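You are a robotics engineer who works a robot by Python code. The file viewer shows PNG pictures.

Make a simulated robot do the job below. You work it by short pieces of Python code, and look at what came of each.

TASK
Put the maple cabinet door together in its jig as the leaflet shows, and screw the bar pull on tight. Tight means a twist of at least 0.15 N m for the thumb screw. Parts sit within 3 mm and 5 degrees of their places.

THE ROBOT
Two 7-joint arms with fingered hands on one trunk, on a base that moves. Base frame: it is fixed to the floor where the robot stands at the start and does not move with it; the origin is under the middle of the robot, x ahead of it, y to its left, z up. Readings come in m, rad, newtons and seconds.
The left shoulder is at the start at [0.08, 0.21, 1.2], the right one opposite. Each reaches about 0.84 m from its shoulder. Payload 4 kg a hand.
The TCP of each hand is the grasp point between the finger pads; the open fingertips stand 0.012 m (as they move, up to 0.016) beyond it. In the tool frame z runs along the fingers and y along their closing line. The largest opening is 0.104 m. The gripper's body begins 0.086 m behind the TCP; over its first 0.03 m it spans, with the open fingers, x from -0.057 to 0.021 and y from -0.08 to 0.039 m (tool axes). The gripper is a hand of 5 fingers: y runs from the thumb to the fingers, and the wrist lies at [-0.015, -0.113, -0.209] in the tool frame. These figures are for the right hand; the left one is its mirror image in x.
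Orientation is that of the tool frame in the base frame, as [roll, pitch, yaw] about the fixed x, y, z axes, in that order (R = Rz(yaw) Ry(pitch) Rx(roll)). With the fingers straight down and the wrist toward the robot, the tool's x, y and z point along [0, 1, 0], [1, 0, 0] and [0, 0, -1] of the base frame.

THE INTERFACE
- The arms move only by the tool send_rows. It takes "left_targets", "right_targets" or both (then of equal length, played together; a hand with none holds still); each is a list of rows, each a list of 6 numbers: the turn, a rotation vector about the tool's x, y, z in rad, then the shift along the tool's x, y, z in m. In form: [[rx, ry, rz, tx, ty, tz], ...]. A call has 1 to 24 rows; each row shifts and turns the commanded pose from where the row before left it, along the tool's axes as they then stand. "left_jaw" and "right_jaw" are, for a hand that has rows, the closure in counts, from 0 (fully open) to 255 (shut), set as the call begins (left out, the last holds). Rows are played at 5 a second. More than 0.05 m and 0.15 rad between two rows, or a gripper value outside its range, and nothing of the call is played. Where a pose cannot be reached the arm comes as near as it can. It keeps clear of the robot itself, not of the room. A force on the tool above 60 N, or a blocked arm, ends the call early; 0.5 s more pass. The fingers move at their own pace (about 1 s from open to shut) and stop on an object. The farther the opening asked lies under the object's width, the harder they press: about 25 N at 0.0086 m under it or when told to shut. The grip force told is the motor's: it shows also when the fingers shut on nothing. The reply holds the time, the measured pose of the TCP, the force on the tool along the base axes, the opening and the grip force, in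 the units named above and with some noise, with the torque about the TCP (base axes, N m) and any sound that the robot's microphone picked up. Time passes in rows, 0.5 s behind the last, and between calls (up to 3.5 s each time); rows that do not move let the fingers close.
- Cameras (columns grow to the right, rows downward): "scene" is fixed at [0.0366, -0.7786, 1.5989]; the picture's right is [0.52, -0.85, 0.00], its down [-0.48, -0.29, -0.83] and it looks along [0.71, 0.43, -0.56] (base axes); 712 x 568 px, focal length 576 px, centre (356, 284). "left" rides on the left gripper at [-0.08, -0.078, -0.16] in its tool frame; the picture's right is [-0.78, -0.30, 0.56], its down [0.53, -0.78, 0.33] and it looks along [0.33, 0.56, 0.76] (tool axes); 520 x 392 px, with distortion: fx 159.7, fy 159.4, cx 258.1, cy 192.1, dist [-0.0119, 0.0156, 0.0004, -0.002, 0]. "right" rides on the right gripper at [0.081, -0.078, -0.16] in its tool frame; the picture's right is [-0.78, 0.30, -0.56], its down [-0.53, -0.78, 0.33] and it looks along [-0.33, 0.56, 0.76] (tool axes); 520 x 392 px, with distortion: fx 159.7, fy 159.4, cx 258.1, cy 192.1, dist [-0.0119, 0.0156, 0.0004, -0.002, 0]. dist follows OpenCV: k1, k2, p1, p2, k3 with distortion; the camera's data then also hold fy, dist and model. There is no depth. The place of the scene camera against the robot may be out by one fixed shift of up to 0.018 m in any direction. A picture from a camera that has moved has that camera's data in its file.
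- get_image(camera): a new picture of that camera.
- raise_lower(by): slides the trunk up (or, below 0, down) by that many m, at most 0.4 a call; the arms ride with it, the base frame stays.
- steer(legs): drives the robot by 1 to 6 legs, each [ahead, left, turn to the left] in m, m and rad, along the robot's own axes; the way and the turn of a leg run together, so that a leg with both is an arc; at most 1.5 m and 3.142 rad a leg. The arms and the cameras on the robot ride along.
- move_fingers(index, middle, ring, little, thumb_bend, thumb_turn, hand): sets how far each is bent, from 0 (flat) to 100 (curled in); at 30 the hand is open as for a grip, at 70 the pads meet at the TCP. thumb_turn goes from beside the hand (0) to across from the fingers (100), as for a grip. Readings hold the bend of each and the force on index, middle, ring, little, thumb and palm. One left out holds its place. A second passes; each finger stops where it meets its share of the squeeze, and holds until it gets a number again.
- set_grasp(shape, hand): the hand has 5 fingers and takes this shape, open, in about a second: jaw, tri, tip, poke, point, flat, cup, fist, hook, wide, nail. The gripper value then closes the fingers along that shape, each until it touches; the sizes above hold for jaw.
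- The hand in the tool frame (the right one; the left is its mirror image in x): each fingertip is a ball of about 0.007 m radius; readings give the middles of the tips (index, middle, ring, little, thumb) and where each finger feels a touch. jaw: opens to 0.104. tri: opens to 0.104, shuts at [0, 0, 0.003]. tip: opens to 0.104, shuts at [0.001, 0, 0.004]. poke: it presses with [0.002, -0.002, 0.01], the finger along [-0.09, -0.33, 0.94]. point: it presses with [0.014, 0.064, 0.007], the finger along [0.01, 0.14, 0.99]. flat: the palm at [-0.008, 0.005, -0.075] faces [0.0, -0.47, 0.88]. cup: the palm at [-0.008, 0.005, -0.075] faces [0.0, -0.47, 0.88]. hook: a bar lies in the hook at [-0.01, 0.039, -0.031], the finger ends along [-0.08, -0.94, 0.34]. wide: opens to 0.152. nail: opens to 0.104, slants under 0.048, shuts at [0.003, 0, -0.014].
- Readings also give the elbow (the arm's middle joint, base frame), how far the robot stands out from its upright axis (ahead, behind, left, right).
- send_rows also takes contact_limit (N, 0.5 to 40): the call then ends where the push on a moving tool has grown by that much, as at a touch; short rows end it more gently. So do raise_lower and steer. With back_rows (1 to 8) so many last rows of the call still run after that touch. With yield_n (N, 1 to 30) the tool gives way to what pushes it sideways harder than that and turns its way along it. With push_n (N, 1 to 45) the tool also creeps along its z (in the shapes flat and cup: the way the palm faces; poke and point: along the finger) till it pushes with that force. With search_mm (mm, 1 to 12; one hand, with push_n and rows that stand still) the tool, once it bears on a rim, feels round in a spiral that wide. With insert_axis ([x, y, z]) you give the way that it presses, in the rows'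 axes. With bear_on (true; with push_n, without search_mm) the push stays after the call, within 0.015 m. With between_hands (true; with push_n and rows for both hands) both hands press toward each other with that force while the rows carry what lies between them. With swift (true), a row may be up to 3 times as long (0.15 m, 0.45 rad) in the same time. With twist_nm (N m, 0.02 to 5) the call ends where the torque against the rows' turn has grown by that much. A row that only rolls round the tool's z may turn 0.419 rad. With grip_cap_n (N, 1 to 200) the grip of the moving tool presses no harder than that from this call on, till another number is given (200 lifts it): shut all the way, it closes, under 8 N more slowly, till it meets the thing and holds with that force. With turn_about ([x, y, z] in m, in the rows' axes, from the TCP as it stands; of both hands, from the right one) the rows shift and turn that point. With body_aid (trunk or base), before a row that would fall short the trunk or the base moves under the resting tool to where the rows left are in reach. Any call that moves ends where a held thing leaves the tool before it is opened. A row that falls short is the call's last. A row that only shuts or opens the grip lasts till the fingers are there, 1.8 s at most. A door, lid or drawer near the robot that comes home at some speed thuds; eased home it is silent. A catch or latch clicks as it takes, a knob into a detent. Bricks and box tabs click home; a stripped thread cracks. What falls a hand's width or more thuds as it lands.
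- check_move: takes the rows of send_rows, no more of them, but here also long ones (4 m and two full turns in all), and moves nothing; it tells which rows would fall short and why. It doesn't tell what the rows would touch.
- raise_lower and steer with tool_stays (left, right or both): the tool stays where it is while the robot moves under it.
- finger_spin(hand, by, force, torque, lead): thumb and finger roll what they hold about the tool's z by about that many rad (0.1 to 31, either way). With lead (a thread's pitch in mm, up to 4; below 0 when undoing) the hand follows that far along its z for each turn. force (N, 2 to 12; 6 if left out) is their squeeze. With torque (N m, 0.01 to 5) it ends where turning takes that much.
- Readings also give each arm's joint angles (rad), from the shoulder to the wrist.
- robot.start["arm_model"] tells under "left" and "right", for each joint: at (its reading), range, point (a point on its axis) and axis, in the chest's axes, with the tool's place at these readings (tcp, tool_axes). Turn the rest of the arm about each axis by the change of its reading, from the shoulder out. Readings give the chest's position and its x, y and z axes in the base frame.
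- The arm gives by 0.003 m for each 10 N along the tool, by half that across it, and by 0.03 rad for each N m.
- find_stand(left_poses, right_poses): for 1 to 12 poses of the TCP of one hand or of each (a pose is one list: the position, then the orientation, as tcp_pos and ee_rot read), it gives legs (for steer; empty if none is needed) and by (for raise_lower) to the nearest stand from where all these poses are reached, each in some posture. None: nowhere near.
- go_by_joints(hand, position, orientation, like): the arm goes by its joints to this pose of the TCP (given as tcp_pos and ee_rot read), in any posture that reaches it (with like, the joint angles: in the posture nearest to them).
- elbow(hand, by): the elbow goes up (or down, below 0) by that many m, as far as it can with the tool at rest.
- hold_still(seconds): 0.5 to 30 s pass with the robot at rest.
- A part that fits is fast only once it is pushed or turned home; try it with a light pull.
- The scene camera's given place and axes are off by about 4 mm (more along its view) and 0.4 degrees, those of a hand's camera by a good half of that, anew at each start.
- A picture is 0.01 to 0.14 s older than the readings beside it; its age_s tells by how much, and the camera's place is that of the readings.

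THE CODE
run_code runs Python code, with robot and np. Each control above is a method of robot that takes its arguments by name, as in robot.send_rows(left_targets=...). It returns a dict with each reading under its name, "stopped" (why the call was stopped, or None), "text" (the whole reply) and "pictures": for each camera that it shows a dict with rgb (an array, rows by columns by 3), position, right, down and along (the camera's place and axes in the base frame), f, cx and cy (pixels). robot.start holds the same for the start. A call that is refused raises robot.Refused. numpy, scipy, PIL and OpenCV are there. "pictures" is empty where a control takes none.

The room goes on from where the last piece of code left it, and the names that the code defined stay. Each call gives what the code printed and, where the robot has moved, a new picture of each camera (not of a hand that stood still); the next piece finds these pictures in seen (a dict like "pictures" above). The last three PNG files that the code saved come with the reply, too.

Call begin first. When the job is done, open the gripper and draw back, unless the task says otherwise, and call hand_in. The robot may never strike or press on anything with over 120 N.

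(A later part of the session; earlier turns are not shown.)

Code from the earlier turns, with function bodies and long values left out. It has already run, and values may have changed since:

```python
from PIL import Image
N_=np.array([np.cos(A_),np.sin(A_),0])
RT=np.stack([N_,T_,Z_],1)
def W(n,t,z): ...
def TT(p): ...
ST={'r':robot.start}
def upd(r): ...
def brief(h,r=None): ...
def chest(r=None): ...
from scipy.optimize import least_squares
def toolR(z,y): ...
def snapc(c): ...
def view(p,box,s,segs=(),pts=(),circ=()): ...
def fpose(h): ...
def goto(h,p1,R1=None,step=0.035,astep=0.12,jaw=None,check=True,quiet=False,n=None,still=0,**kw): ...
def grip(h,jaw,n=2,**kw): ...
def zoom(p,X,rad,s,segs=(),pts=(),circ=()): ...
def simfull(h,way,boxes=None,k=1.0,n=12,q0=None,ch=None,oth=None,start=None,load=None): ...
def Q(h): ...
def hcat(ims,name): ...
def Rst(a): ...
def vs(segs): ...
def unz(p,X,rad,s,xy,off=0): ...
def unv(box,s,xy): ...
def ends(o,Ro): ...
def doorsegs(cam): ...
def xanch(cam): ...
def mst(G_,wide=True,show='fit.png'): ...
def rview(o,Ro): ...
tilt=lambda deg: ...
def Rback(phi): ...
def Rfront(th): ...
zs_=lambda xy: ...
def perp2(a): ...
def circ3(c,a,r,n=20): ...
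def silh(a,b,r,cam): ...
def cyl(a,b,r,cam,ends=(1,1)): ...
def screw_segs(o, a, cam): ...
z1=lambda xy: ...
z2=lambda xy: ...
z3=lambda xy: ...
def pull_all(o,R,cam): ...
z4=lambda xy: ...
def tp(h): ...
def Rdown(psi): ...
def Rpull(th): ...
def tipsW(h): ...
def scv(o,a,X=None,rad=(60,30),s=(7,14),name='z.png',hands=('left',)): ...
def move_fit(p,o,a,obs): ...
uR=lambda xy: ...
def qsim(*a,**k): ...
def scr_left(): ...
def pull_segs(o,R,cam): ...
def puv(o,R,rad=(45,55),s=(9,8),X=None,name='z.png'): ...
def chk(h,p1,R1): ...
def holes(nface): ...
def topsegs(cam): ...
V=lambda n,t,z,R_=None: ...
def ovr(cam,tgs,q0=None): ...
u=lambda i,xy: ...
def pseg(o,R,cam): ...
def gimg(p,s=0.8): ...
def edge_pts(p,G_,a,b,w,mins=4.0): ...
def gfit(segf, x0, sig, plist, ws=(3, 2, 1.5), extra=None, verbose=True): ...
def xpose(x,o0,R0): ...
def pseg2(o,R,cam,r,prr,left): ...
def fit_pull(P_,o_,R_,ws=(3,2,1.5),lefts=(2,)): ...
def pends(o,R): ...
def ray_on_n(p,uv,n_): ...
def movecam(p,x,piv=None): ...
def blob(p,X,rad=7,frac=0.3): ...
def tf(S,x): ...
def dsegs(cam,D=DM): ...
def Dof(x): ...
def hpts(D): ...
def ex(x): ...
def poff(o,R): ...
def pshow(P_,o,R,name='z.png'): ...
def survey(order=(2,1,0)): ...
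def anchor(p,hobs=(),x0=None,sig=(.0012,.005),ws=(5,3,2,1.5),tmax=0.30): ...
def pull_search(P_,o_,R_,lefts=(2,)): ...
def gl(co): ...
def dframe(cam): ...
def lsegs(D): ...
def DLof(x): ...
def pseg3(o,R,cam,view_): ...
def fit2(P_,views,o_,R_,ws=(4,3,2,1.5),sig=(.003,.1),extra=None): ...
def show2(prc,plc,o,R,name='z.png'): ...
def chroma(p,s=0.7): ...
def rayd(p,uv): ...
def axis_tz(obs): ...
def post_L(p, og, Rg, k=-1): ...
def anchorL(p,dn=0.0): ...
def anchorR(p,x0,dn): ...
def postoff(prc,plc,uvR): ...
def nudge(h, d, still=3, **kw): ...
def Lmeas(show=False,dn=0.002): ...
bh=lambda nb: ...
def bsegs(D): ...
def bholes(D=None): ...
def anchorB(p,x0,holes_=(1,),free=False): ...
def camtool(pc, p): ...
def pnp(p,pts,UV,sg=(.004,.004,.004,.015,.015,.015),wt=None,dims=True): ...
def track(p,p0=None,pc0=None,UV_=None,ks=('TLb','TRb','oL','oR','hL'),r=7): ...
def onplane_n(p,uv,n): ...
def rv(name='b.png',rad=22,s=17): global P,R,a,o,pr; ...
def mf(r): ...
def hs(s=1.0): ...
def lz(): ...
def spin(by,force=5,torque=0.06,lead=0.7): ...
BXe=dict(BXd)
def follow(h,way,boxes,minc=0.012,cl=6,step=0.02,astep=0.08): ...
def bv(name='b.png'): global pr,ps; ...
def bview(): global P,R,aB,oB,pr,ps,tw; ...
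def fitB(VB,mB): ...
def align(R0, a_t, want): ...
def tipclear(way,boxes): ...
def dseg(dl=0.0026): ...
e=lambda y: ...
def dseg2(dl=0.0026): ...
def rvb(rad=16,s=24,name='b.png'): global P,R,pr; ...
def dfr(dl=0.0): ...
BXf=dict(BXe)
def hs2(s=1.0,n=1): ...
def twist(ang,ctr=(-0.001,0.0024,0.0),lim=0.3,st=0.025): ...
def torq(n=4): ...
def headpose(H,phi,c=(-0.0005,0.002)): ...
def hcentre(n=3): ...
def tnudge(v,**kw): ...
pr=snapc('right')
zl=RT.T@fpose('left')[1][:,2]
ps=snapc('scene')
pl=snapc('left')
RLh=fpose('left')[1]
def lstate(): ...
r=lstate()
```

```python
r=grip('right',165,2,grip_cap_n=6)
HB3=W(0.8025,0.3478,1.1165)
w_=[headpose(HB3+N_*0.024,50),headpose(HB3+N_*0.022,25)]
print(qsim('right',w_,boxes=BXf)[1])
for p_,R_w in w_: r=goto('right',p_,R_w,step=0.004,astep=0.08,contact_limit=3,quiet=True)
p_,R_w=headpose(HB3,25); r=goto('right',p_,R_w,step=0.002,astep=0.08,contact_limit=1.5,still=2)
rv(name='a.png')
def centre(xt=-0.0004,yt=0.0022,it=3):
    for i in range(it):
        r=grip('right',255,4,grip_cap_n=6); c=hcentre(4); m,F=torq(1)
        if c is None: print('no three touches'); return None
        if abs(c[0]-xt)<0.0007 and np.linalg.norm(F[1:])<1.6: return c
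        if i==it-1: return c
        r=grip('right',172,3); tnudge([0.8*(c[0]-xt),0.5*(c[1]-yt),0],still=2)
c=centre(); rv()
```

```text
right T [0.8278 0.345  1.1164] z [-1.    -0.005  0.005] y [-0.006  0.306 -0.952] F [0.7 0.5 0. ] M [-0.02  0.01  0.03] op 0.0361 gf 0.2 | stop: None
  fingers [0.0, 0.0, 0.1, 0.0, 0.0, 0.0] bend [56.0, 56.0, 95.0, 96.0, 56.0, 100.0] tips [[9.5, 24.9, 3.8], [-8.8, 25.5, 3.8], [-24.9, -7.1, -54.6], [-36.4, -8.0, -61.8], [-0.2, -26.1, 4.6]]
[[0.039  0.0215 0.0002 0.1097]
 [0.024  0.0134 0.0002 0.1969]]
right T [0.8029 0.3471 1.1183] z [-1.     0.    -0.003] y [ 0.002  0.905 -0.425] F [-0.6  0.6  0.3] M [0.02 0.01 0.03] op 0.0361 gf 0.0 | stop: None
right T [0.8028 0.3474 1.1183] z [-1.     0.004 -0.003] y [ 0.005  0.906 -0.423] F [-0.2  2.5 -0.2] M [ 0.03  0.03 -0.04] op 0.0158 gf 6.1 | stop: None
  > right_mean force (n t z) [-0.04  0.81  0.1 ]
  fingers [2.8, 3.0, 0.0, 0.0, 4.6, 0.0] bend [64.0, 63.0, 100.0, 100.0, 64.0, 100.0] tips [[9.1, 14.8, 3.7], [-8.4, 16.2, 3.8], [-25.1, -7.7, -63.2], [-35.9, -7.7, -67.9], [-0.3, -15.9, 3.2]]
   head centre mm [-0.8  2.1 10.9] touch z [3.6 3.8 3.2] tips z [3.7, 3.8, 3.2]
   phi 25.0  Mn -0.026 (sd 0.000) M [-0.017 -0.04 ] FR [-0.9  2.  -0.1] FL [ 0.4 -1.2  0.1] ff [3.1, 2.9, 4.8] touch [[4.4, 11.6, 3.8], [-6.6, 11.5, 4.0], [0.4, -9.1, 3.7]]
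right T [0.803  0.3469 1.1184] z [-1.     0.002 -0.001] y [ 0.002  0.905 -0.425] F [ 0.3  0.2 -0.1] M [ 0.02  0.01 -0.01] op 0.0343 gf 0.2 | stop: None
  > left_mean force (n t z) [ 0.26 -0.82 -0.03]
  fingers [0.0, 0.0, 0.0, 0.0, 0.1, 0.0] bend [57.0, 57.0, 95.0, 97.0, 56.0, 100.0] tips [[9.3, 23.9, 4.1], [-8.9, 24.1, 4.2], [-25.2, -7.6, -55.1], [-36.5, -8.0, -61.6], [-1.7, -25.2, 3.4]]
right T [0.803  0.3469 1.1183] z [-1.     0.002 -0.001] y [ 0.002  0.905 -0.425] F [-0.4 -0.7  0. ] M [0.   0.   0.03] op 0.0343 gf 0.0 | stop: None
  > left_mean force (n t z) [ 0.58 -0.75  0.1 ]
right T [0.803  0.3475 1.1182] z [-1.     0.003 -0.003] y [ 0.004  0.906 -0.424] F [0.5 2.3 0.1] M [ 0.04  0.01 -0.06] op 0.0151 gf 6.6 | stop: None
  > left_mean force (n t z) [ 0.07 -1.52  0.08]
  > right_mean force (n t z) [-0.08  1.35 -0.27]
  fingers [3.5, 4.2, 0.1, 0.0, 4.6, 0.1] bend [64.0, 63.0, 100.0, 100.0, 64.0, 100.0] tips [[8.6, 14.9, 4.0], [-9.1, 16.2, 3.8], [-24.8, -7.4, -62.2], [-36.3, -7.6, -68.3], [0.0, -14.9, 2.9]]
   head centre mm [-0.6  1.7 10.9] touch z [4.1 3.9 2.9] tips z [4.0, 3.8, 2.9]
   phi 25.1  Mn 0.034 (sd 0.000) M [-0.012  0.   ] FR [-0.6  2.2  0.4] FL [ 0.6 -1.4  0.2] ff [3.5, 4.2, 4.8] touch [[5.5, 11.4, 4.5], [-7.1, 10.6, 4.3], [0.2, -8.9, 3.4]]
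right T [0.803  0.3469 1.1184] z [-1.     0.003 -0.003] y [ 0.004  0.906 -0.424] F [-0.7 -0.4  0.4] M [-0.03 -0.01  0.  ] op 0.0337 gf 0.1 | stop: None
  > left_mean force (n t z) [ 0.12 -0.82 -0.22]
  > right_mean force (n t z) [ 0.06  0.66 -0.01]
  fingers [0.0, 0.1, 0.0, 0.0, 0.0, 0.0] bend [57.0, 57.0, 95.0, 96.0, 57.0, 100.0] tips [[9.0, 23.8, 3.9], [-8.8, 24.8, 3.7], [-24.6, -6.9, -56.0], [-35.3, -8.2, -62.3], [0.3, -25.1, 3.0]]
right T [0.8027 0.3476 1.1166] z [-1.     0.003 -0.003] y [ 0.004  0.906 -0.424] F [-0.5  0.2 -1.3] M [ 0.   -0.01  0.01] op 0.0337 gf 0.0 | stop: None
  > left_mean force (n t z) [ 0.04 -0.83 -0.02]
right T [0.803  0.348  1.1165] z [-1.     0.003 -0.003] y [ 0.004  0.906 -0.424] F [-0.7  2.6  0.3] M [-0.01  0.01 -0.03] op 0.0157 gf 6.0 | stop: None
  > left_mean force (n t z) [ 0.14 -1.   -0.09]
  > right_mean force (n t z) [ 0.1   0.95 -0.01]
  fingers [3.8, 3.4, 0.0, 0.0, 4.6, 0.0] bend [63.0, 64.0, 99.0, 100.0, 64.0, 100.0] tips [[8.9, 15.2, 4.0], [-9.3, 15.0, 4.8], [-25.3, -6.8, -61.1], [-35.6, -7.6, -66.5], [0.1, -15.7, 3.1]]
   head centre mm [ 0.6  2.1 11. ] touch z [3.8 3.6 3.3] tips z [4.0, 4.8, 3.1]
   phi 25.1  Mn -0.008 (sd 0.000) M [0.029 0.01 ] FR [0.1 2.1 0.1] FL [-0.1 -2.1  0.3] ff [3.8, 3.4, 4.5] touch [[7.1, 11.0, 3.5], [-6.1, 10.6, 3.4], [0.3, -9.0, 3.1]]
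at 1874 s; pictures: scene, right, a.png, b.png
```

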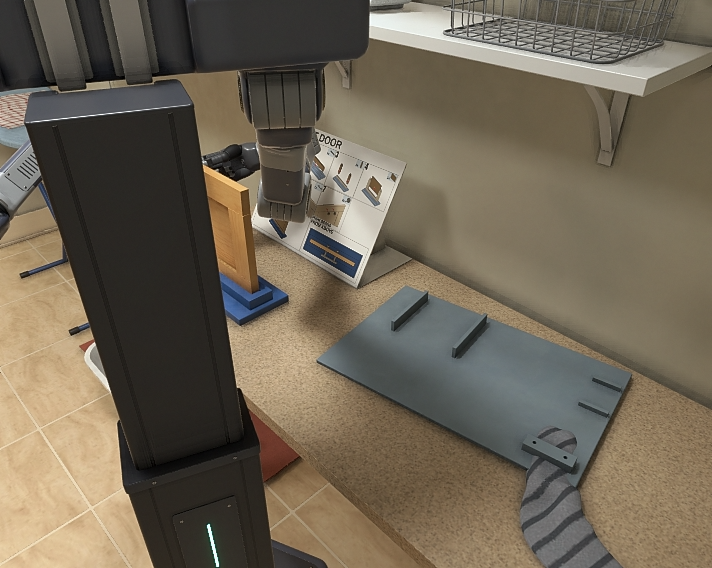

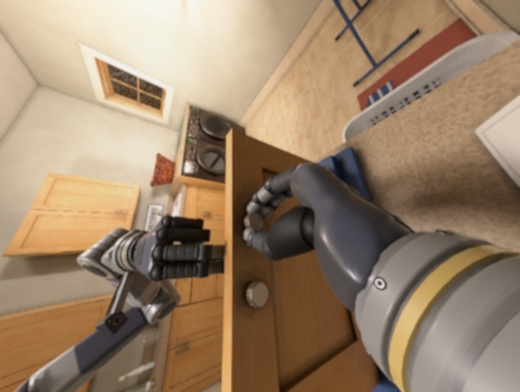

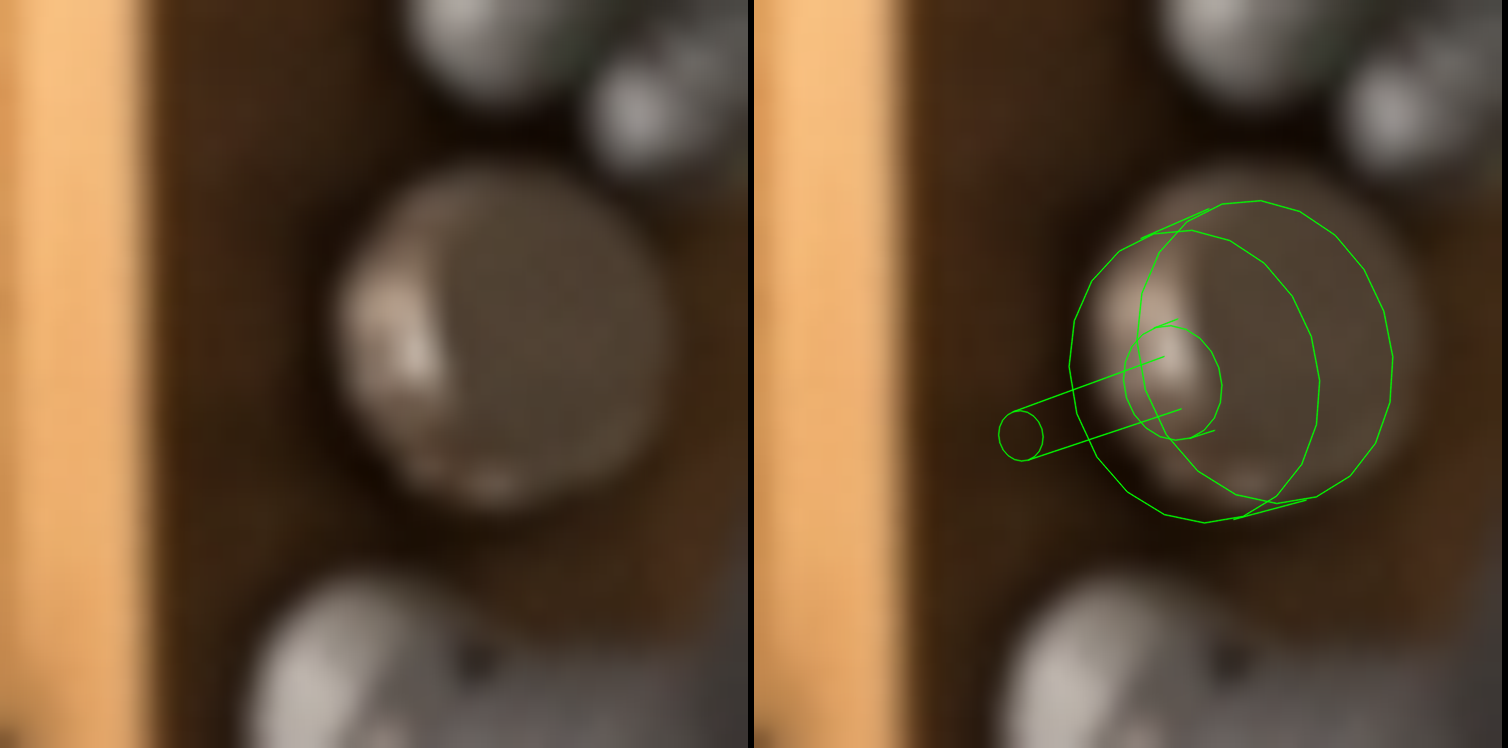

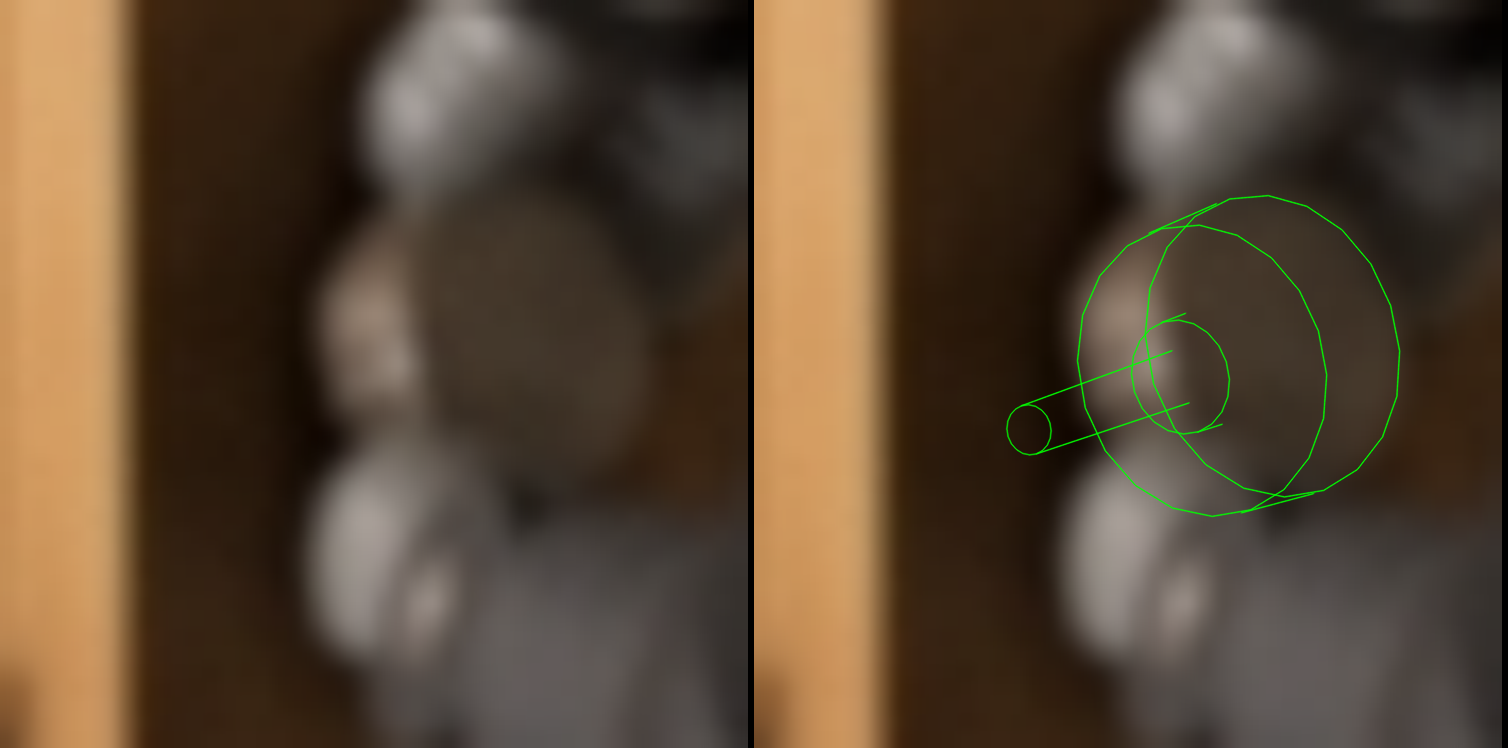

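```python
r=grip('right',172,3); tnudge([0.0006,0.0006,0.0013],still=2)
r=grip('right',255,4,grip_cap_n=8); c=hcentre(2)
r=grip('right',255,4,grip_cap_n=30); c=hcentre(3); m,F=torq(2)
def circ(t_):
    if not t_ or any(t_[j] is None for j in(0,1,4)): return None
    T=np.array([t_[j] for j in(0,1,4)]); s=least_squares(lambda c: np.r_[np.hypot(T[:,0]-c[0],T[:,1]-c[1])-c[2],(c[2]-0.011)*3.0],[0,0.002,0.011],x_scale=0.001); return s.x[:2]
def log(r):
    R_=fpose('right')[1]; Mt=R_.T@np.array(r['right_torque']); Ft=R_.T@np.array(r['right_ft_force']); c_=circ(r.get('right_touch'))
    cc=c_ if c_ is not None else np.array([0,0.002]); Ms=-(Mt[2]-(cc[0]*Ft[1]-cc[1]*Ft[0])); y=RT.T@R_[:,1]
    print('   phi %.0f  M_screw %.3f  F tool'%(np.degrees(np.arctan2(-y[2],y[1])),Ms),np.round(Ft,1),'c',None if c_ is None else np.round(c_*1000,1),'ff',[r['right_finger forces'][i] for i in(0,1,4)],'FL',np.round(RT.T@np.array(r['left_ft_force']),1))
    return Ms,Ft,c_
def stroke(nseg,ang=0.15,goal=0.21,xt=-0.0004):
    Ms=0; cx=np.array([xt,0.0022]); sh=np.zeros(2); hist=[]
    for k in range(nseg):
        n=4; r=upd(robot.send_rows(right_targets=[[0,0,ang/n,float(sh[0]/n),float(sh[1]/n),0]]*n,turn_about=[float(cx[0]),float(cx[1]),0.0],twist_nm=0.3))
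        Ms,Ft,c_=log(r); hist.append(Ms)
        if r['stopped']: print('   stop',r['stopped']); break
        if c_ is None or abs(c_[0]-xt)>0.0035 or np.linalg.norm(Ft[:2])>6: print('   drift, end'); break
        if len(hist)>1 and np.mean(hist[-2:])>goal: break
        sh=np.array([np.clip(0.6*(c_[0]-xt),-0.001,0.001),np.clip(0.00015*Ft[1],-0.0006,0.0006)])
    return hist
hist=stroke(7)
for i in range(4): log(upd(robot.hold_still(seconds=0.5)))
rv()
```

```text
right T [0.803  0.3475 1.1168] z [-1.     0.003 -0.002] y [ 0.003  0.906 -0.423] F [-0.2  0.   0.2] M [ 0.02  0.04 -0.01] op 0.0316 gf 0.1 | stop: None
  > left_mean force (n t z) [ 0.01 -1.18  0.03]
  fingers [0.0, 0.1, 0.1, 0.0, 0.0, 0.0] bend [56.0, 57.0, 95.0, 97.0, 58.0, 100.0] tips [[9.2, 24.2, 4.0], [-9.8, 24.6, 4.1], [-24.8, -7.3, -55.7], [-37.1, -7.8, -61.8], [0.3, -25.3, 2.7]]
right T [0.8018 0.3465 1.1179] z [-1.     0.003 -0.002] y [ 0.003  0.906 -0.423] F [ 0.  -0.5 -0.3] M [0.01 0.04 0.03] op 0.0316 gf 0.0 | stop: None
  > left_mean force (n t z) [ 0.24 -0.62  0.12]
right T [0.8017 0.3483 1.1163] z [-1.     0.004 -0.002] y [ 0.004  0.906 -0.424] F [-1.   2.  -0.1] M [ 0.01 -0.01 -0.05] op 0.013 gf 8.1 | stop: None
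  > left_mean force (n t z) [ 0.09 -1.29  0.06]
  > right_mean force (n t z) [-0.26  1.45 -0.06]
  fingers [5.4, 4.2, 0.1, 0.0, 6.8, 0.0] bend [64.0, 64.0, 100.0, 100.0, 64.0, 100.0] tips [[9.5, 13.9, 5.2], [-9.1, 13.8, 3.8], [-24.6, -7.0, -63.0], [-36.2, -7.8, -67.0], [0.1, -16.7, 3.5]]
   head centre mm [-0.   0.8 11. ] touch z [4.9 3.8 3.1] tips z [5.2, 3.8, 3.5]
right T [0.8013 0.347  1.1172] z [-1.     0.005 -0.001] y [ 0.005  0.907 -0.422] F [-0.5 -0.4  0.8] M [ 0.01  0.02 -0.06] op 0.0112 gf 25.2 | stop: None
  > left_mean force (n t z) [ 0.37 -1.91  0.2 ]
  > right_mean force (n t z) [-0.28  2.    0.53]
  fingers [10.9, 10.1, 0.0, 0.0, 22.7, 0.0] bend [65.0, 65.0, 100.0, 100.0, 64.0, 100.0] tips [[10.5, 12.5, 3.5], [-10.1, 13.4, 4.3], [-25.0, -5.1, -64.7], [-37.1, -5.8, -69.6], [-0.9, -14.6, 1.5]]
   head centre mm [-0.4  2.  10.8] touch z [3.9 3.1 2.1] tips z [2.6, 4.1, 2.8]
   phi 24.9  Mn 0.035 (sd 0.018) M [ 0.004 -0.02 ] FR [-0.5  1.   2.9] FL [ 1.2 -0.7  0.2] ff [17.3, 16.1, 23.7] touch [[6.2, 9.2, 3.3], [-5.7, 11.4, 4.7], [-0.9, -9.7, 3.2]]
   phi 33  M_screw 0.156  F tool [ 4.5  1.2 -0. ] c [-2.1  0.9] ff [18.9, 16.0, 24.7] FL [ 0.1 -1.4 -0.1]
   phi 41  M_screw 0.188  F tool [6.  0.7 0.6] c [-1.9  0.9] ff [14.3, 15.5, 21.3] FL [ 1.2 -3.2  0.5]
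   drift, end
   phi 42  M_screw 0.140  F tool [ 7.2  0.8 -0.3] c [-2.7  1.6] ff [14.7, 14.6, 21.1] FL [ 0.6 -3.1  0.7]
   phi 42  M_screw 0.146  F tool [6.6 0.5 0.8] c [-2.2  1.7] ff [14.8, 14.0, 20.9] FL [ 1.5 -3.6  0.2]
   phi 42  M_screw 0.131  F tool [6.1 2.4 0.6] c [-2.2  1.2] ff [14.7, 13.8, 20.7] FL [ 0.4 -3.7 -0.4]
   phi 42  M_screw 0.104  F tool [ 5.6  0.9 -0.6] c [-1.8  0.8] ff [12.3, 14.0, 20.4] FL [ 0.9 -3.1  0.4]
at 1887 s; pictures: scene, right, b.png
```

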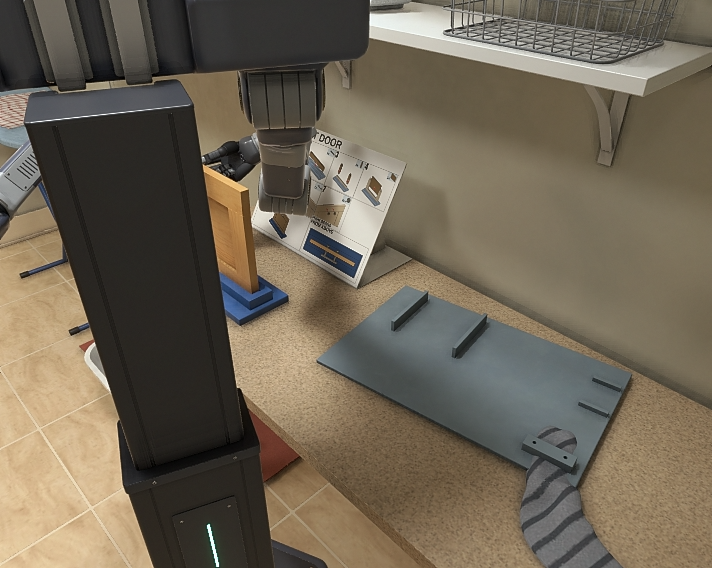

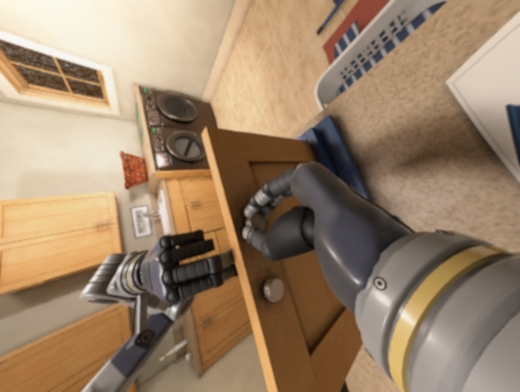

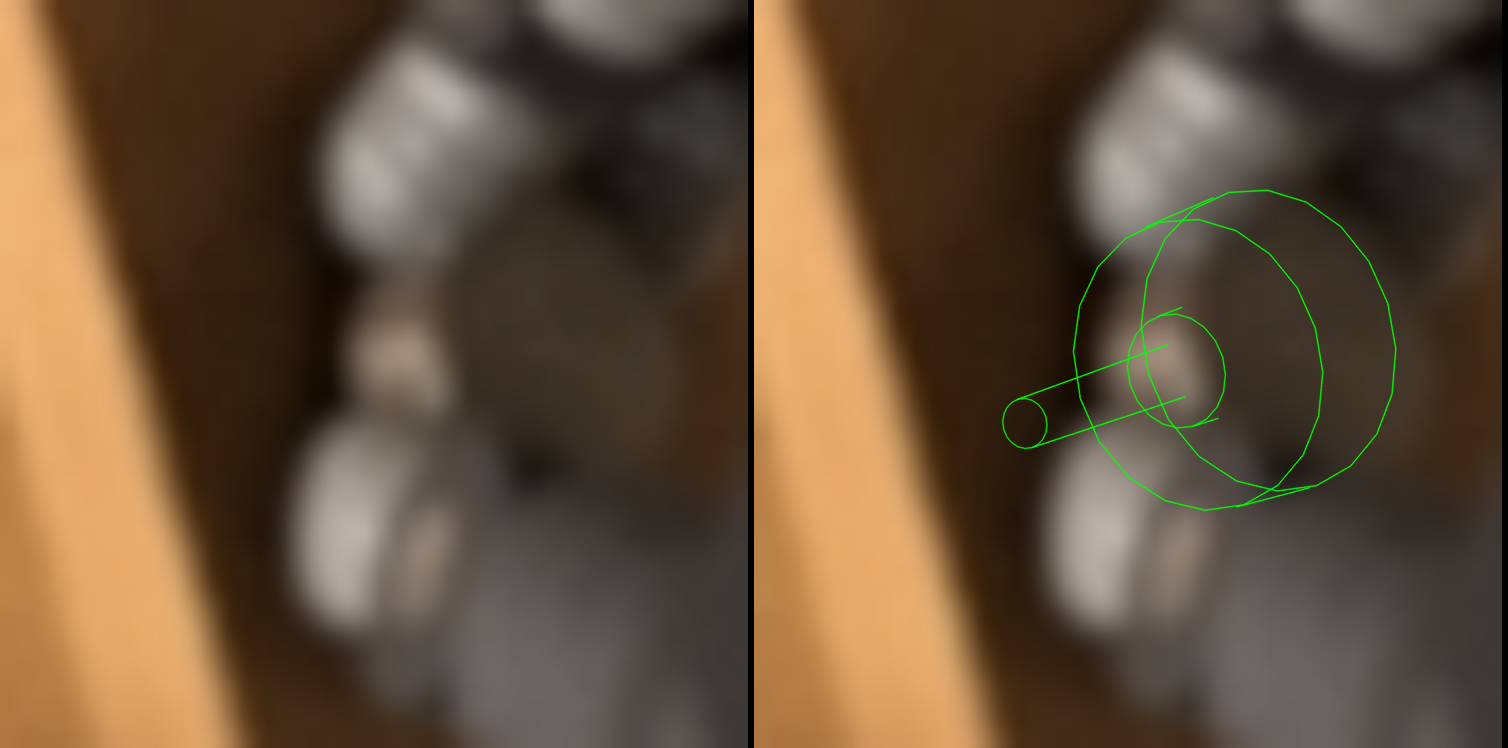

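```python
r=grip('right',172,3); r=hs2(0.5,1)
p_,R_w=headpose(W(0.8015,0.3486,1.1162),25); r=goto('right',p_,R_w,step=0.002,astep=0.08,contact_limit=2,still=2)
c=centre(xt=0.0002,yt=0.0016,it=2)
r=grip('right',255,3,grip_cap_n=30); log(r); r=upd(robot.hold_still(seconds=0.5)); Ms,Ft,c_=log(r)
if c_ is not None and abs(c_[0])<0.0016:
    r=upd(robot.send_rows(right_targets=[[0,0,0.09,0,0,0]]*6,turn_about=[0.0,0.0016,0.0],twist_nm=0.24)); log(r); print(r['stopped'])
    for i in range(3): log(upd(robot.hold_still(seconds=0.5)))
    r=grip('right',165,3); r=hs2(0.5,1)
r=lstate(); rv()
```

```text
right T [0.8004 0.3486 1.1182] z [-1.     0.009  0.001] y [ 0.007  0.747 -0.665] F [0.  0.6 0.2] M [-0.01  0.01 -0.01] op 0.0363 gf 0.1 | stop: None
  > left_mean force (n t z) [ 0.35 -1.64  0.05]
  > right_mean force (n t z) [-0.01  0.78  0.41]
  fingers [0.0, 0.1, 0.1, 0.0, 0.0, 0.0] bend [57.0, 57.0, 96.0, 97.0, 56.0, 100.0] tips [[9.5, 24.0, 4.0], [-8.9, 24.4, 3.5], [-24.3, -5.0, -56.8], [-37.2, -8.7, -62.2], [-0.1, -25.5, 3.7]]
   hold: L [-0.03 -0.72 -0.07] R [ 0.18 -0.17  0.09] ML [-0.005 -0.022  0.   ] MR [ 0.024 -0.014  0.02 ] ff [0.0, 0.0, 0.0, 0.0, 0.1, 0.0] touch []
right T [0.8013 0.3456 1.1163] z [-1.    -0.004  0.   ] y [-0.004  0.907 -0.422] F [-0.4 -0.3 -0.5] M [0.02 0.03 0.02] op 0.0363 gf 0.1 | stop: None
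  > left_mean force (n t z) [ 0.09 -0.49  0.53]
right T [0.8014 0.3462 1.1159] z [-1.    -0.005 -0.001] y [-0.004  0.905 -0.426] F [ 0.1  1.4 -0.9] M [ 0.01 -0.03  0.  ] op 0.0169 gf 6.4 | stop: None
  > left_mean force (n t z) [ 0.2  -1.1  -0.02]
  > right_mean force (n t z) [0.09 0.98 0.02]
  fingers [2.7, 3.9, 0.1, 0.0, 3.9, 0.1] bend [63.0, 64.0, 100.0, 100.0, 63.0, 100.0] tips [[9.2, 15.7, 3.5], [-7.9, 14.1, 4.4], [-25.1, -6.7, -63.1], [-35.5, -8.3, -69.4], [0.2, -15.4, 3.5]]
   head centre mm [ 0.7  1.8 10.7] touch z [4.2 3.8 3. ] tips z [3.5, 4.4, 3.5]
   phi 25.2  Mn 0.015 (sd 0.000) M [-0.017 -0.03 ] FR [0.5 1.9 0.2] FL [ 0.  -1.8 -0.2] ff [2.8, 4.0, 3.8] touch [[5.7, 10.9, 3.9], [-5.6, 10.1, 4.2], [1.1, -9.4, 2.5]]
right T [0.8014 0.3457 1.1162] z [-1.    -0.005 -0.001] y [-0.004  0.906 -0.424] F [ 1.2  0.4 -0.5] M [-0.01 -0.02  0.02] op 0.0322 gf 0.1 | stop: None
  > left_mean force (n t z) [ 0.09 -0.78  0.07]
  > right_mean force (n t z) [ 0.24  0.35 -0.45]
  fingers [0.0, 0.1, 0.0, 0.0, 0.0, 0.0] bend [57.0, 57.0, 95.0, 97.0, 58.0, 100.0] tips [[8.8, 23.6, 3.8], [-8.0, 23.9, 3.3], [-25.0, -7.3, -55.0], [-36.2, -8.4, -61.5], [0.1, -24.8, 3.1]]
right T [0.8012 0.3475 1.116 ] z [-1.    -0.005 -0.001] y [-0.004  0.906 -0.424] F [ 0.2 -0.  -0.7] M [-0.01 -0.02  0.  ] op 0.0322 gf 0.2 | stop: None
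  > left_mean force (n t z) [ 0.42 -0.48 -0.31]
right T [0.801  0.3478 1.116 ] z [-1.    -0.005 -0.001] y [-0.004  0.906 -0.424] F [-0.2  2.1 -0.2] M [-0.01  0.02 -0.03] op 0.0142 gf 5.9 | stop: None
  > left_mean force (n t z) [ 0.26 -0.98 -0.17]
  > right_mean force (n t z) [-0.15  0.84 -0.04]
  fingers [2.9, 2.6, 0.1, 0.0, 4.9, 0.0] bend [63.0, 64.0, 100.0, 100.0, 65.0, 100.0] tips [[9.8, 15.8, 3.7], [-8.6, 15.4, 3.8], [-25.7, -5.2, -63.5], [-35.4, -7.4, -68.8], [-0.1, -15.3, 3.2]]
   head centre mm [ 1.3  1.7 11.1] touch z [4.3 3.8 3.2] tips z [3.7, 3.8, 3.2]
   phi 25.1  Mn 0.000 (sd 0.000) M [ 0.   -0.02] FR [-0.3  1.4 -0.3] FL [ 0.1 -1.4 -0.1] ff [3.0, 2.8, 4.8] touch [[5.9, 12.2, 4.0], [-5.4, 10.0, 3.1], [0.0, -9.2, 2.8]]
right T [0.8008 0.3477 1.1164] z [-1.    -0.005 -0.001] y [-0.004  0.906 -0.424] F [-0.7  0.2  1.4] M [ 0.01 -0.03 -0.04] op 0.0129 gf 25.2 | stop: None
  > left_mean force (n t z) [ 0.58 -0.88  0.02]
  > right_mean force (n t z) [-0.24  0.91  0.84]
  fingers [12.8, 11.3, 0.0, 0.1, 22.7, 0.1] bend [64.0, 65.0, 100.0, 100.0, 65.0, 100.0] tips [[7.5, 14.7, 3.5], [-9.7, 12.9, 3.3], [-24.8, -4.1, -64.7], [-36.8, -6.8, -70.1], [-0.4, -13.1, 2.8]]
   phi 25  M_screw 0.004  F tool [ 1.4 -0.4  0.7] c [0.8 2.5] ff [12.8, 11.3, 22.7] FL [ 1.2 -1.1 -0.4]
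   phi 25  M_screw -0.013  F tool [ 0.2 -0.2  0.1] c [1.3 2. ] ff [12.5, 10.8, 22.5] FL [ 0.5 -0.6  0.4]
   phi 56  M_screw 0.131  F tool [4.8 0.6 0.3] c [-1.3  2.4] ff [18.3, 11.4, 23.3] FL [ 1.6 -2.1  0.1]
None
   phi 56  M_screw 0.150  F tool [2.1 0.4 0.7] c [0.4 2.4] ff [18.2, 9.8, 22.6] FL [ 0.9 -2.7 -0.1]
   phi 56  M_screw 0.184  F tool [-0.  -0.5  1.1] c [1.2 2. ] ff [19.8, 10.4, 24.8] FL [ 1.5 -2.   0.8]
   phi 56  M_screw 0.066  F tool [-0.2 -3.   2.3] c [4.2 3.2] ff [17.6, 16.9, 19.5] FL [2.1 1.  0. ]
right T [0.8016 0.3475 1.117 ] z [-1.    -0.008  0.002] y [-0.006  0.558 -0.83 ] F [ 0.5 -0.2  0.6] M [0.04 0.   0.02] op 0.0377 gf 0.0 | stop: None
  > left_mean force (n t z) [ 0.83  1.02 -0.16]
  > right_mean force (n t z) [-0.43 -1.37  0.15]
  fingers [0.0, 0.1, 0.0, 0.1, 0.1, 0.1] bend [55.0, 55.0, 96.0, 98.0, 55.0, 100.0] tips [[9.3, 25.6, 4.6], [-9.5, 26.7, 3.4], [-25.1, -8.1, -56.0], [-36.7, -7.7, -64.1], [0.3, -26.9, 3.6]]
   hold: L [ 0.49 -0.36 -0.1 ] R [-0.05 -0.14  0.1 ] ML [ 0.037 -0.021  0.01 ] MR [-0.003  0.01  -0.02 ] ff [0.0, 0.1, 0.1, 0.0, 0.0, 0.0] touch []
   L [ 0.23  0.02 -0.06] ff [5.0, 3.5, 0.0, 0.0, 8.6, 0.0] touch [[-9.8, 4.1, 1.7], [9.8, 4.7, 1.0], None, None, [-0.5, -5.4, 1.7]]
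at 1911 s; pictures: scene, right, b.png
```

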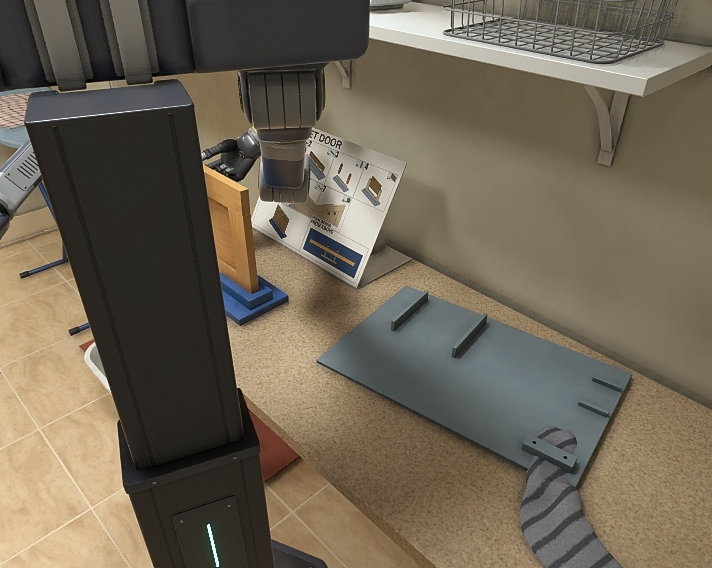

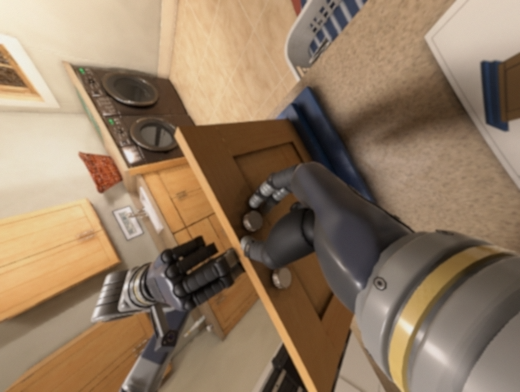

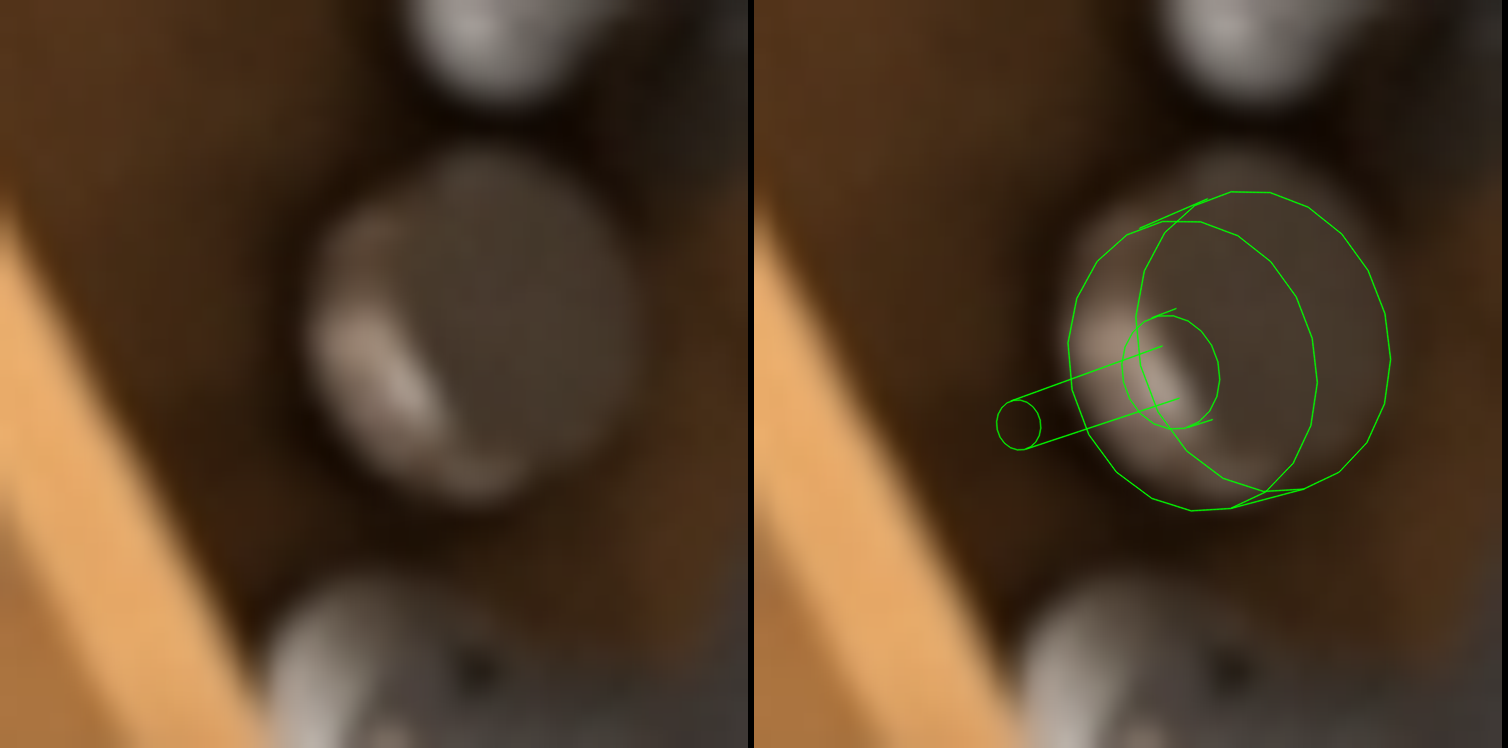

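```python
nudge('right',[0.028,0,0],still=1,step=0.004,contact_limit=3)
CAMo=np.array([0.081,-0.078,-0.16])
def campose(c,R_): return W(*c)-R_@CAMo,R_
obsB=campose((0.812,0.318,1.195),Rdown(90)); obsA=campose((0.812,0.242,1.195),Rdown(90))
via=[(W(0.875,0.34,1.13),toolR([-0.85,0.1,-0.5],[0.1,0.9,-0.3])),(W(0.90,0.35,1.11),toolR([-0.4,0.05,-0.9],[0.05,1,0]))]
BXg=dict(BXe); BXg['headB']=([0.786,0.337,1.104],[0.806,0.361,1.13])
out=simfull('right',via+[obsB,obsA],boxes=BXg); print(TT(obsB[0]))
```

```text
right T [0.8287 0.3479 1.1175] z [-1.    -0.01   0.002] y [-0.007  0.558 -0.83 ] F [ 1.2  0.5 -0.9] M [-0.    0.01 -0.01] op 0.0376 gf 0.1 | stop: None
  sim [ 0.38  0.74  0.11  1.05  0.93 -1.66  0.06] clear (0.032, 'door') other 0.027 err 0.0000 jm 0.17
  sim [ 0.39  0.74 -0.08  1.2   0.73 -1.53 -0.37] clear (0.026, 'brL4') other 0.053 err 0.0002 jm 0.35
  sim [ 0.27  0.69 -0.25  1.13  0.42 -1.2  -0.42] clear (0.019, 'door') other 0.012 err 0.0000 jm 0.50
  sim [ 0.38  0.48 -0.24  1.44  0.42 -1.34 -0.48] clear (0.02, 'door') other 0.012 err 0.0001 jm 0.67
[0.893 0.396 1.035]
at 1913 s; pictures: scene, right
```

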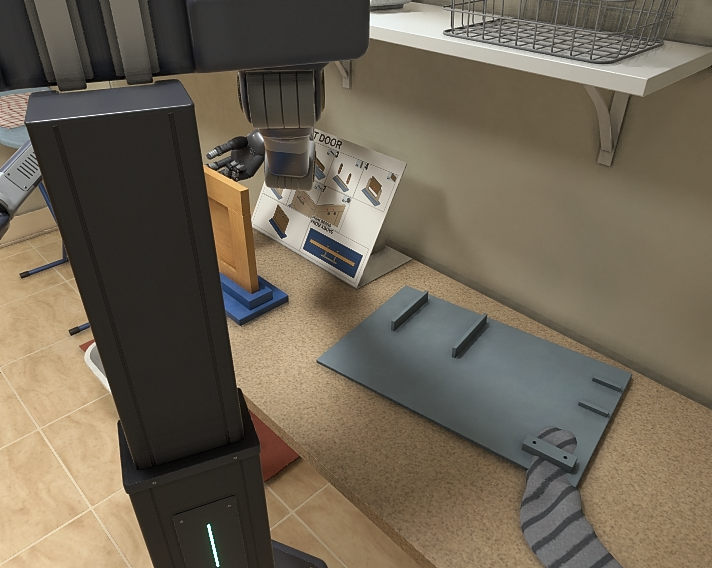

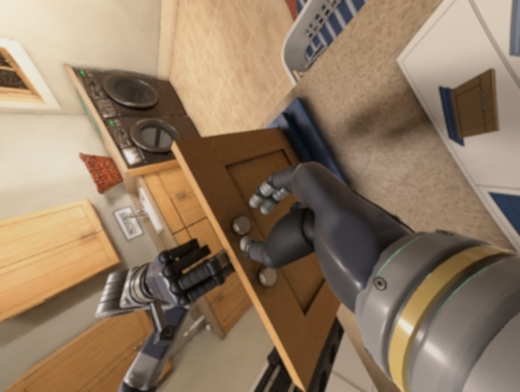

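```python
obsB=campose((0.817,0.322,1.195),Rdown(90)); obsA=campose((0.817,0.246,1.195),Rdown(90))
via2=via+[(obsB[0]+RT@np.array([0.015,0,0.03]),obsB[1])]
follow('right',via2+[obsB],BXg,step=0.015,astep=0.08,cl=3)
def closeup(t_,name,n=4):
    r=upd(robot.hold_still(seconds=0.5)); ps_=[snapc('right') for i in range(n)]; p=dict(ps_[0]); p['rgb']=np.mean([q['rgb'] for q in ps_],0).astype(np.uint8)
    X=W(0.797,t_,1.1186); im=zoom(p,X,42,14); Image.fromarray(np.array(im)).save(name); return p
pB0=closeup(0.3493,'a.png')
```

```text
right T [0.8748 0.3413 1.1297] z [-0.858  0.099 -0.505] y [ 0.248  0.939 -0.238] F [-0.9 -0.2  0.7] M [ 0.01  0.01 -0.01] op 0.0376 gf 0.0 | stop: None
    q [ 0.37  0.74  0.11  1.06  0.92 -1.66  0.07] clear (0.042, 'brL3') Lff  Lp [0.7353 0.3094 1.1193] ch 1.401
right T [0.8996 0.3486 1.1106] z [-0.404  0.048 -0.914] y [0.065 0.998 0.023] F [0.3 0.2 0. ] M [ 0.02 -0.03  0.01] op 0.0376 gf 0.2 | stop: None
    q [ 0.38  0.74 -0.07  1.22  0.72 -1.54 -0.35] clear (0.03, 'brL4') Lff  Lp [0.7352 0.3095 1.1192] ch 1.401
right T [0.9124 0.4    1.0646] z [-0.004  0.003 -1.   ] y [-0.002  1.     0.003] F [-0.1 -0.3 -0.3] M [-0.02 -0.01  0.01] op 0.0376 gf 0.1 | stop: None
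    q [ 0.28  0.76 -0.23  1.12  0.44 -1.27 -0.44] clear (0.036, 'door') Lff  Lp [0.7351 0.3096 1.1192] ch 1.401
right T [0.8991 0.4006 1.0353] z [ 0.002 -0.003 -1.   ] y [-0.002  1.    -0.003] F [-0.2 -0.1  0.2] M [-0.03  0.02  0.01] op 0.0376 gf 0.1 | stop: None
    q [ 0.26  0.71 -0.24  1.1   0.42 -1.2  -0.43] clear (0.02, 'door') Lff  Lp [0.7352 0.3095 1.1192] ch 1.401
at 1924 s; pictures: scene, right, a.png
```

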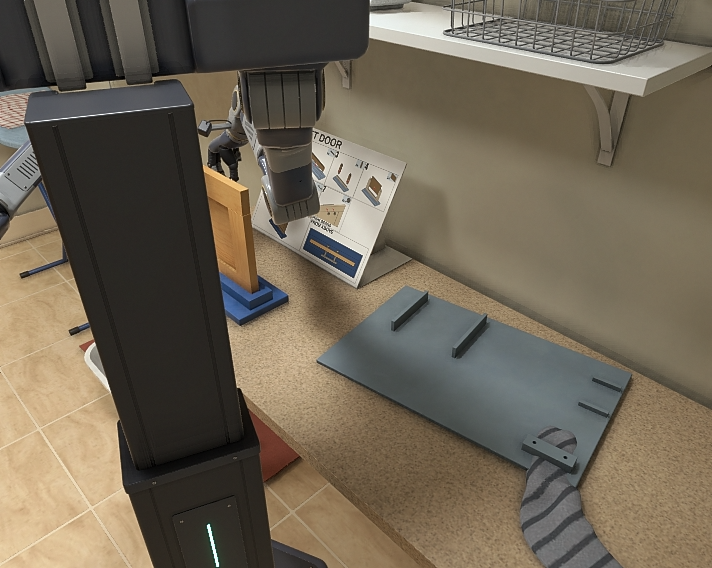

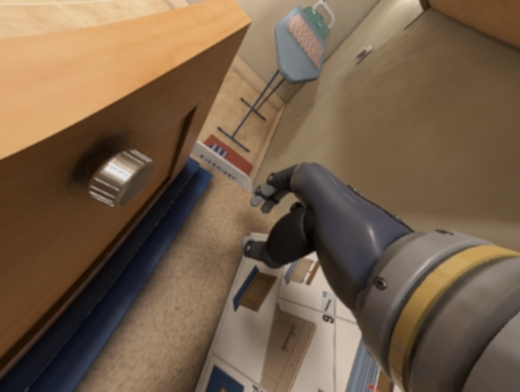

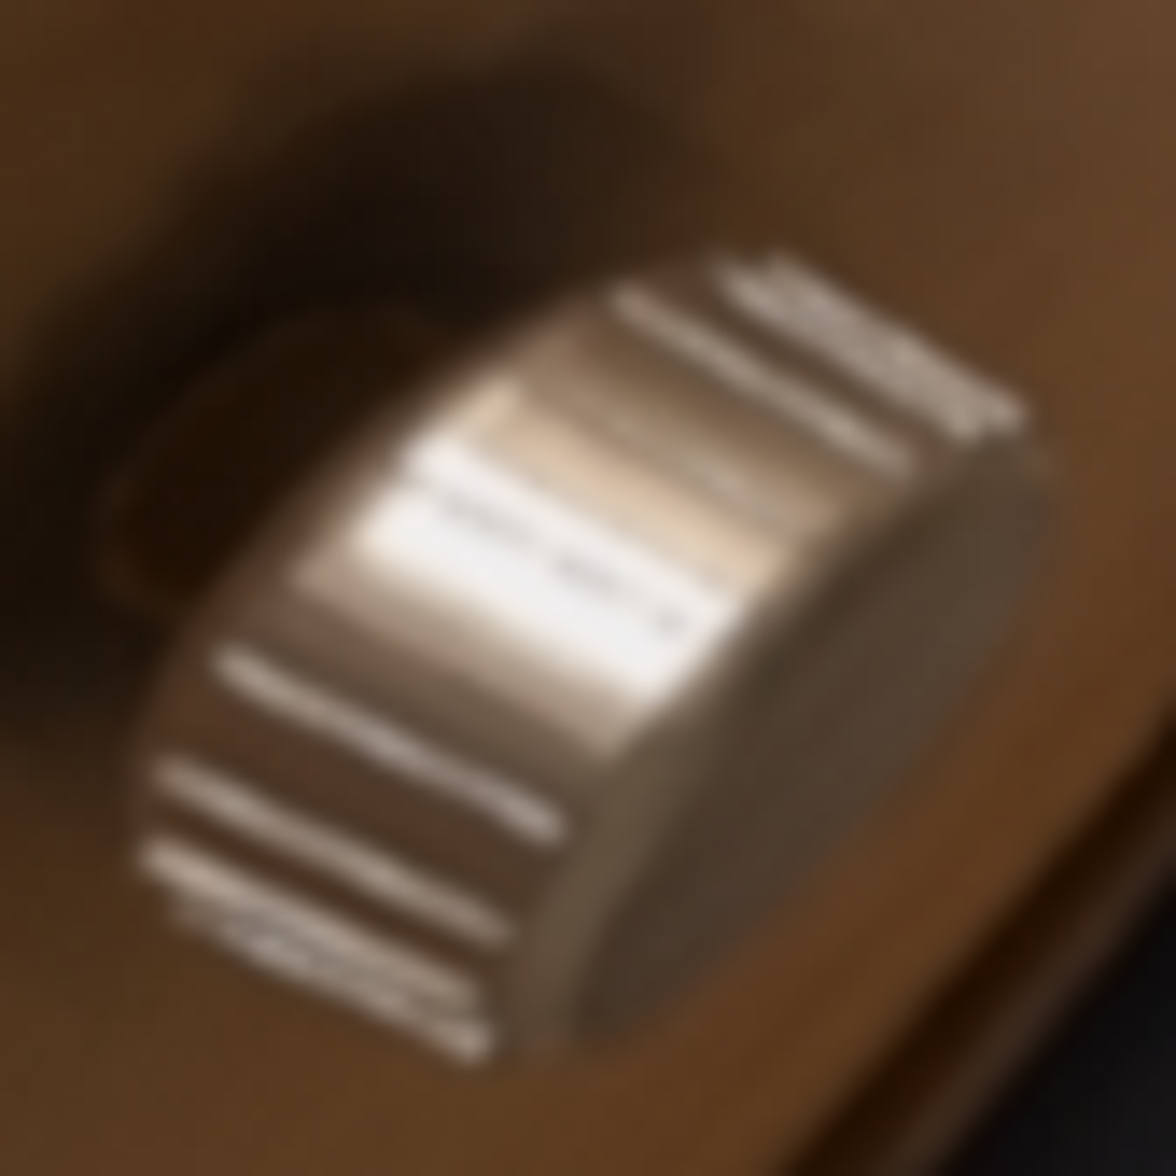

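```python
def gam(im,g=0.5): return Image.fromarray((255*(np.array(im)/255.)**g).astype(np.uint8))
follow('right',[obsA],BXg,step=0.015,astep=0.08,cl=3)
pA0=closeup(0.2729,'b.png')
hcat([gam(zoom(pB0,W(0.795,0.3493,1.1186),48,8)),gam(zoom(pA0,W(0.795,0.2729,1.1186),48,8))],'c.png')
```

```text
right T [0.8981 0.3249 1.0342] z [ 0.005  0.004 -1.   ] y [0.003 1.    0.004] F [ 0.7 -0.   0.5] M [-0.03 -0.02  0.  ] op 0.0376 gf 0.0 | stop: None
    q [ 0.37  0.49 -0.23  1.43  0.41 -1.33 -0.48] clear (0.034, 'door') Lff  Lp [0.7351 0.3095 1.1192] ch 1.4
Traceback (most recent call last):
  File "code386", line 4, in <module>
    hcat([gam(zoom(pB0,W(0.795,0.3493,1.1186),48,8)),gam(zoom(pA0,W(0.795,0.2729,1.1186),48,8))],'c.png')
    ~~~~^^^^^^^^^^^^^^^^^^^^^^^^^^^^^^^^^^^^^^^^^^^^^^^^^^^^^^^^^^^^^^^^^^^^^^^^^^^^^^^^^^^^^^^^^^^^^^^^^
  File "code123", line 2, in hcat
    H_=max(i.shape[0] for i in ims)
  File "code123", line 2, in <genexpr>
    H_=max(i.shape[0] for i in ims)
           ^^^^^^^
AttributeError: 'Image' object has no attribute 'shape'. Did you mean: 'save'?
at 1928 s; pictures: scene, right, b.png
```

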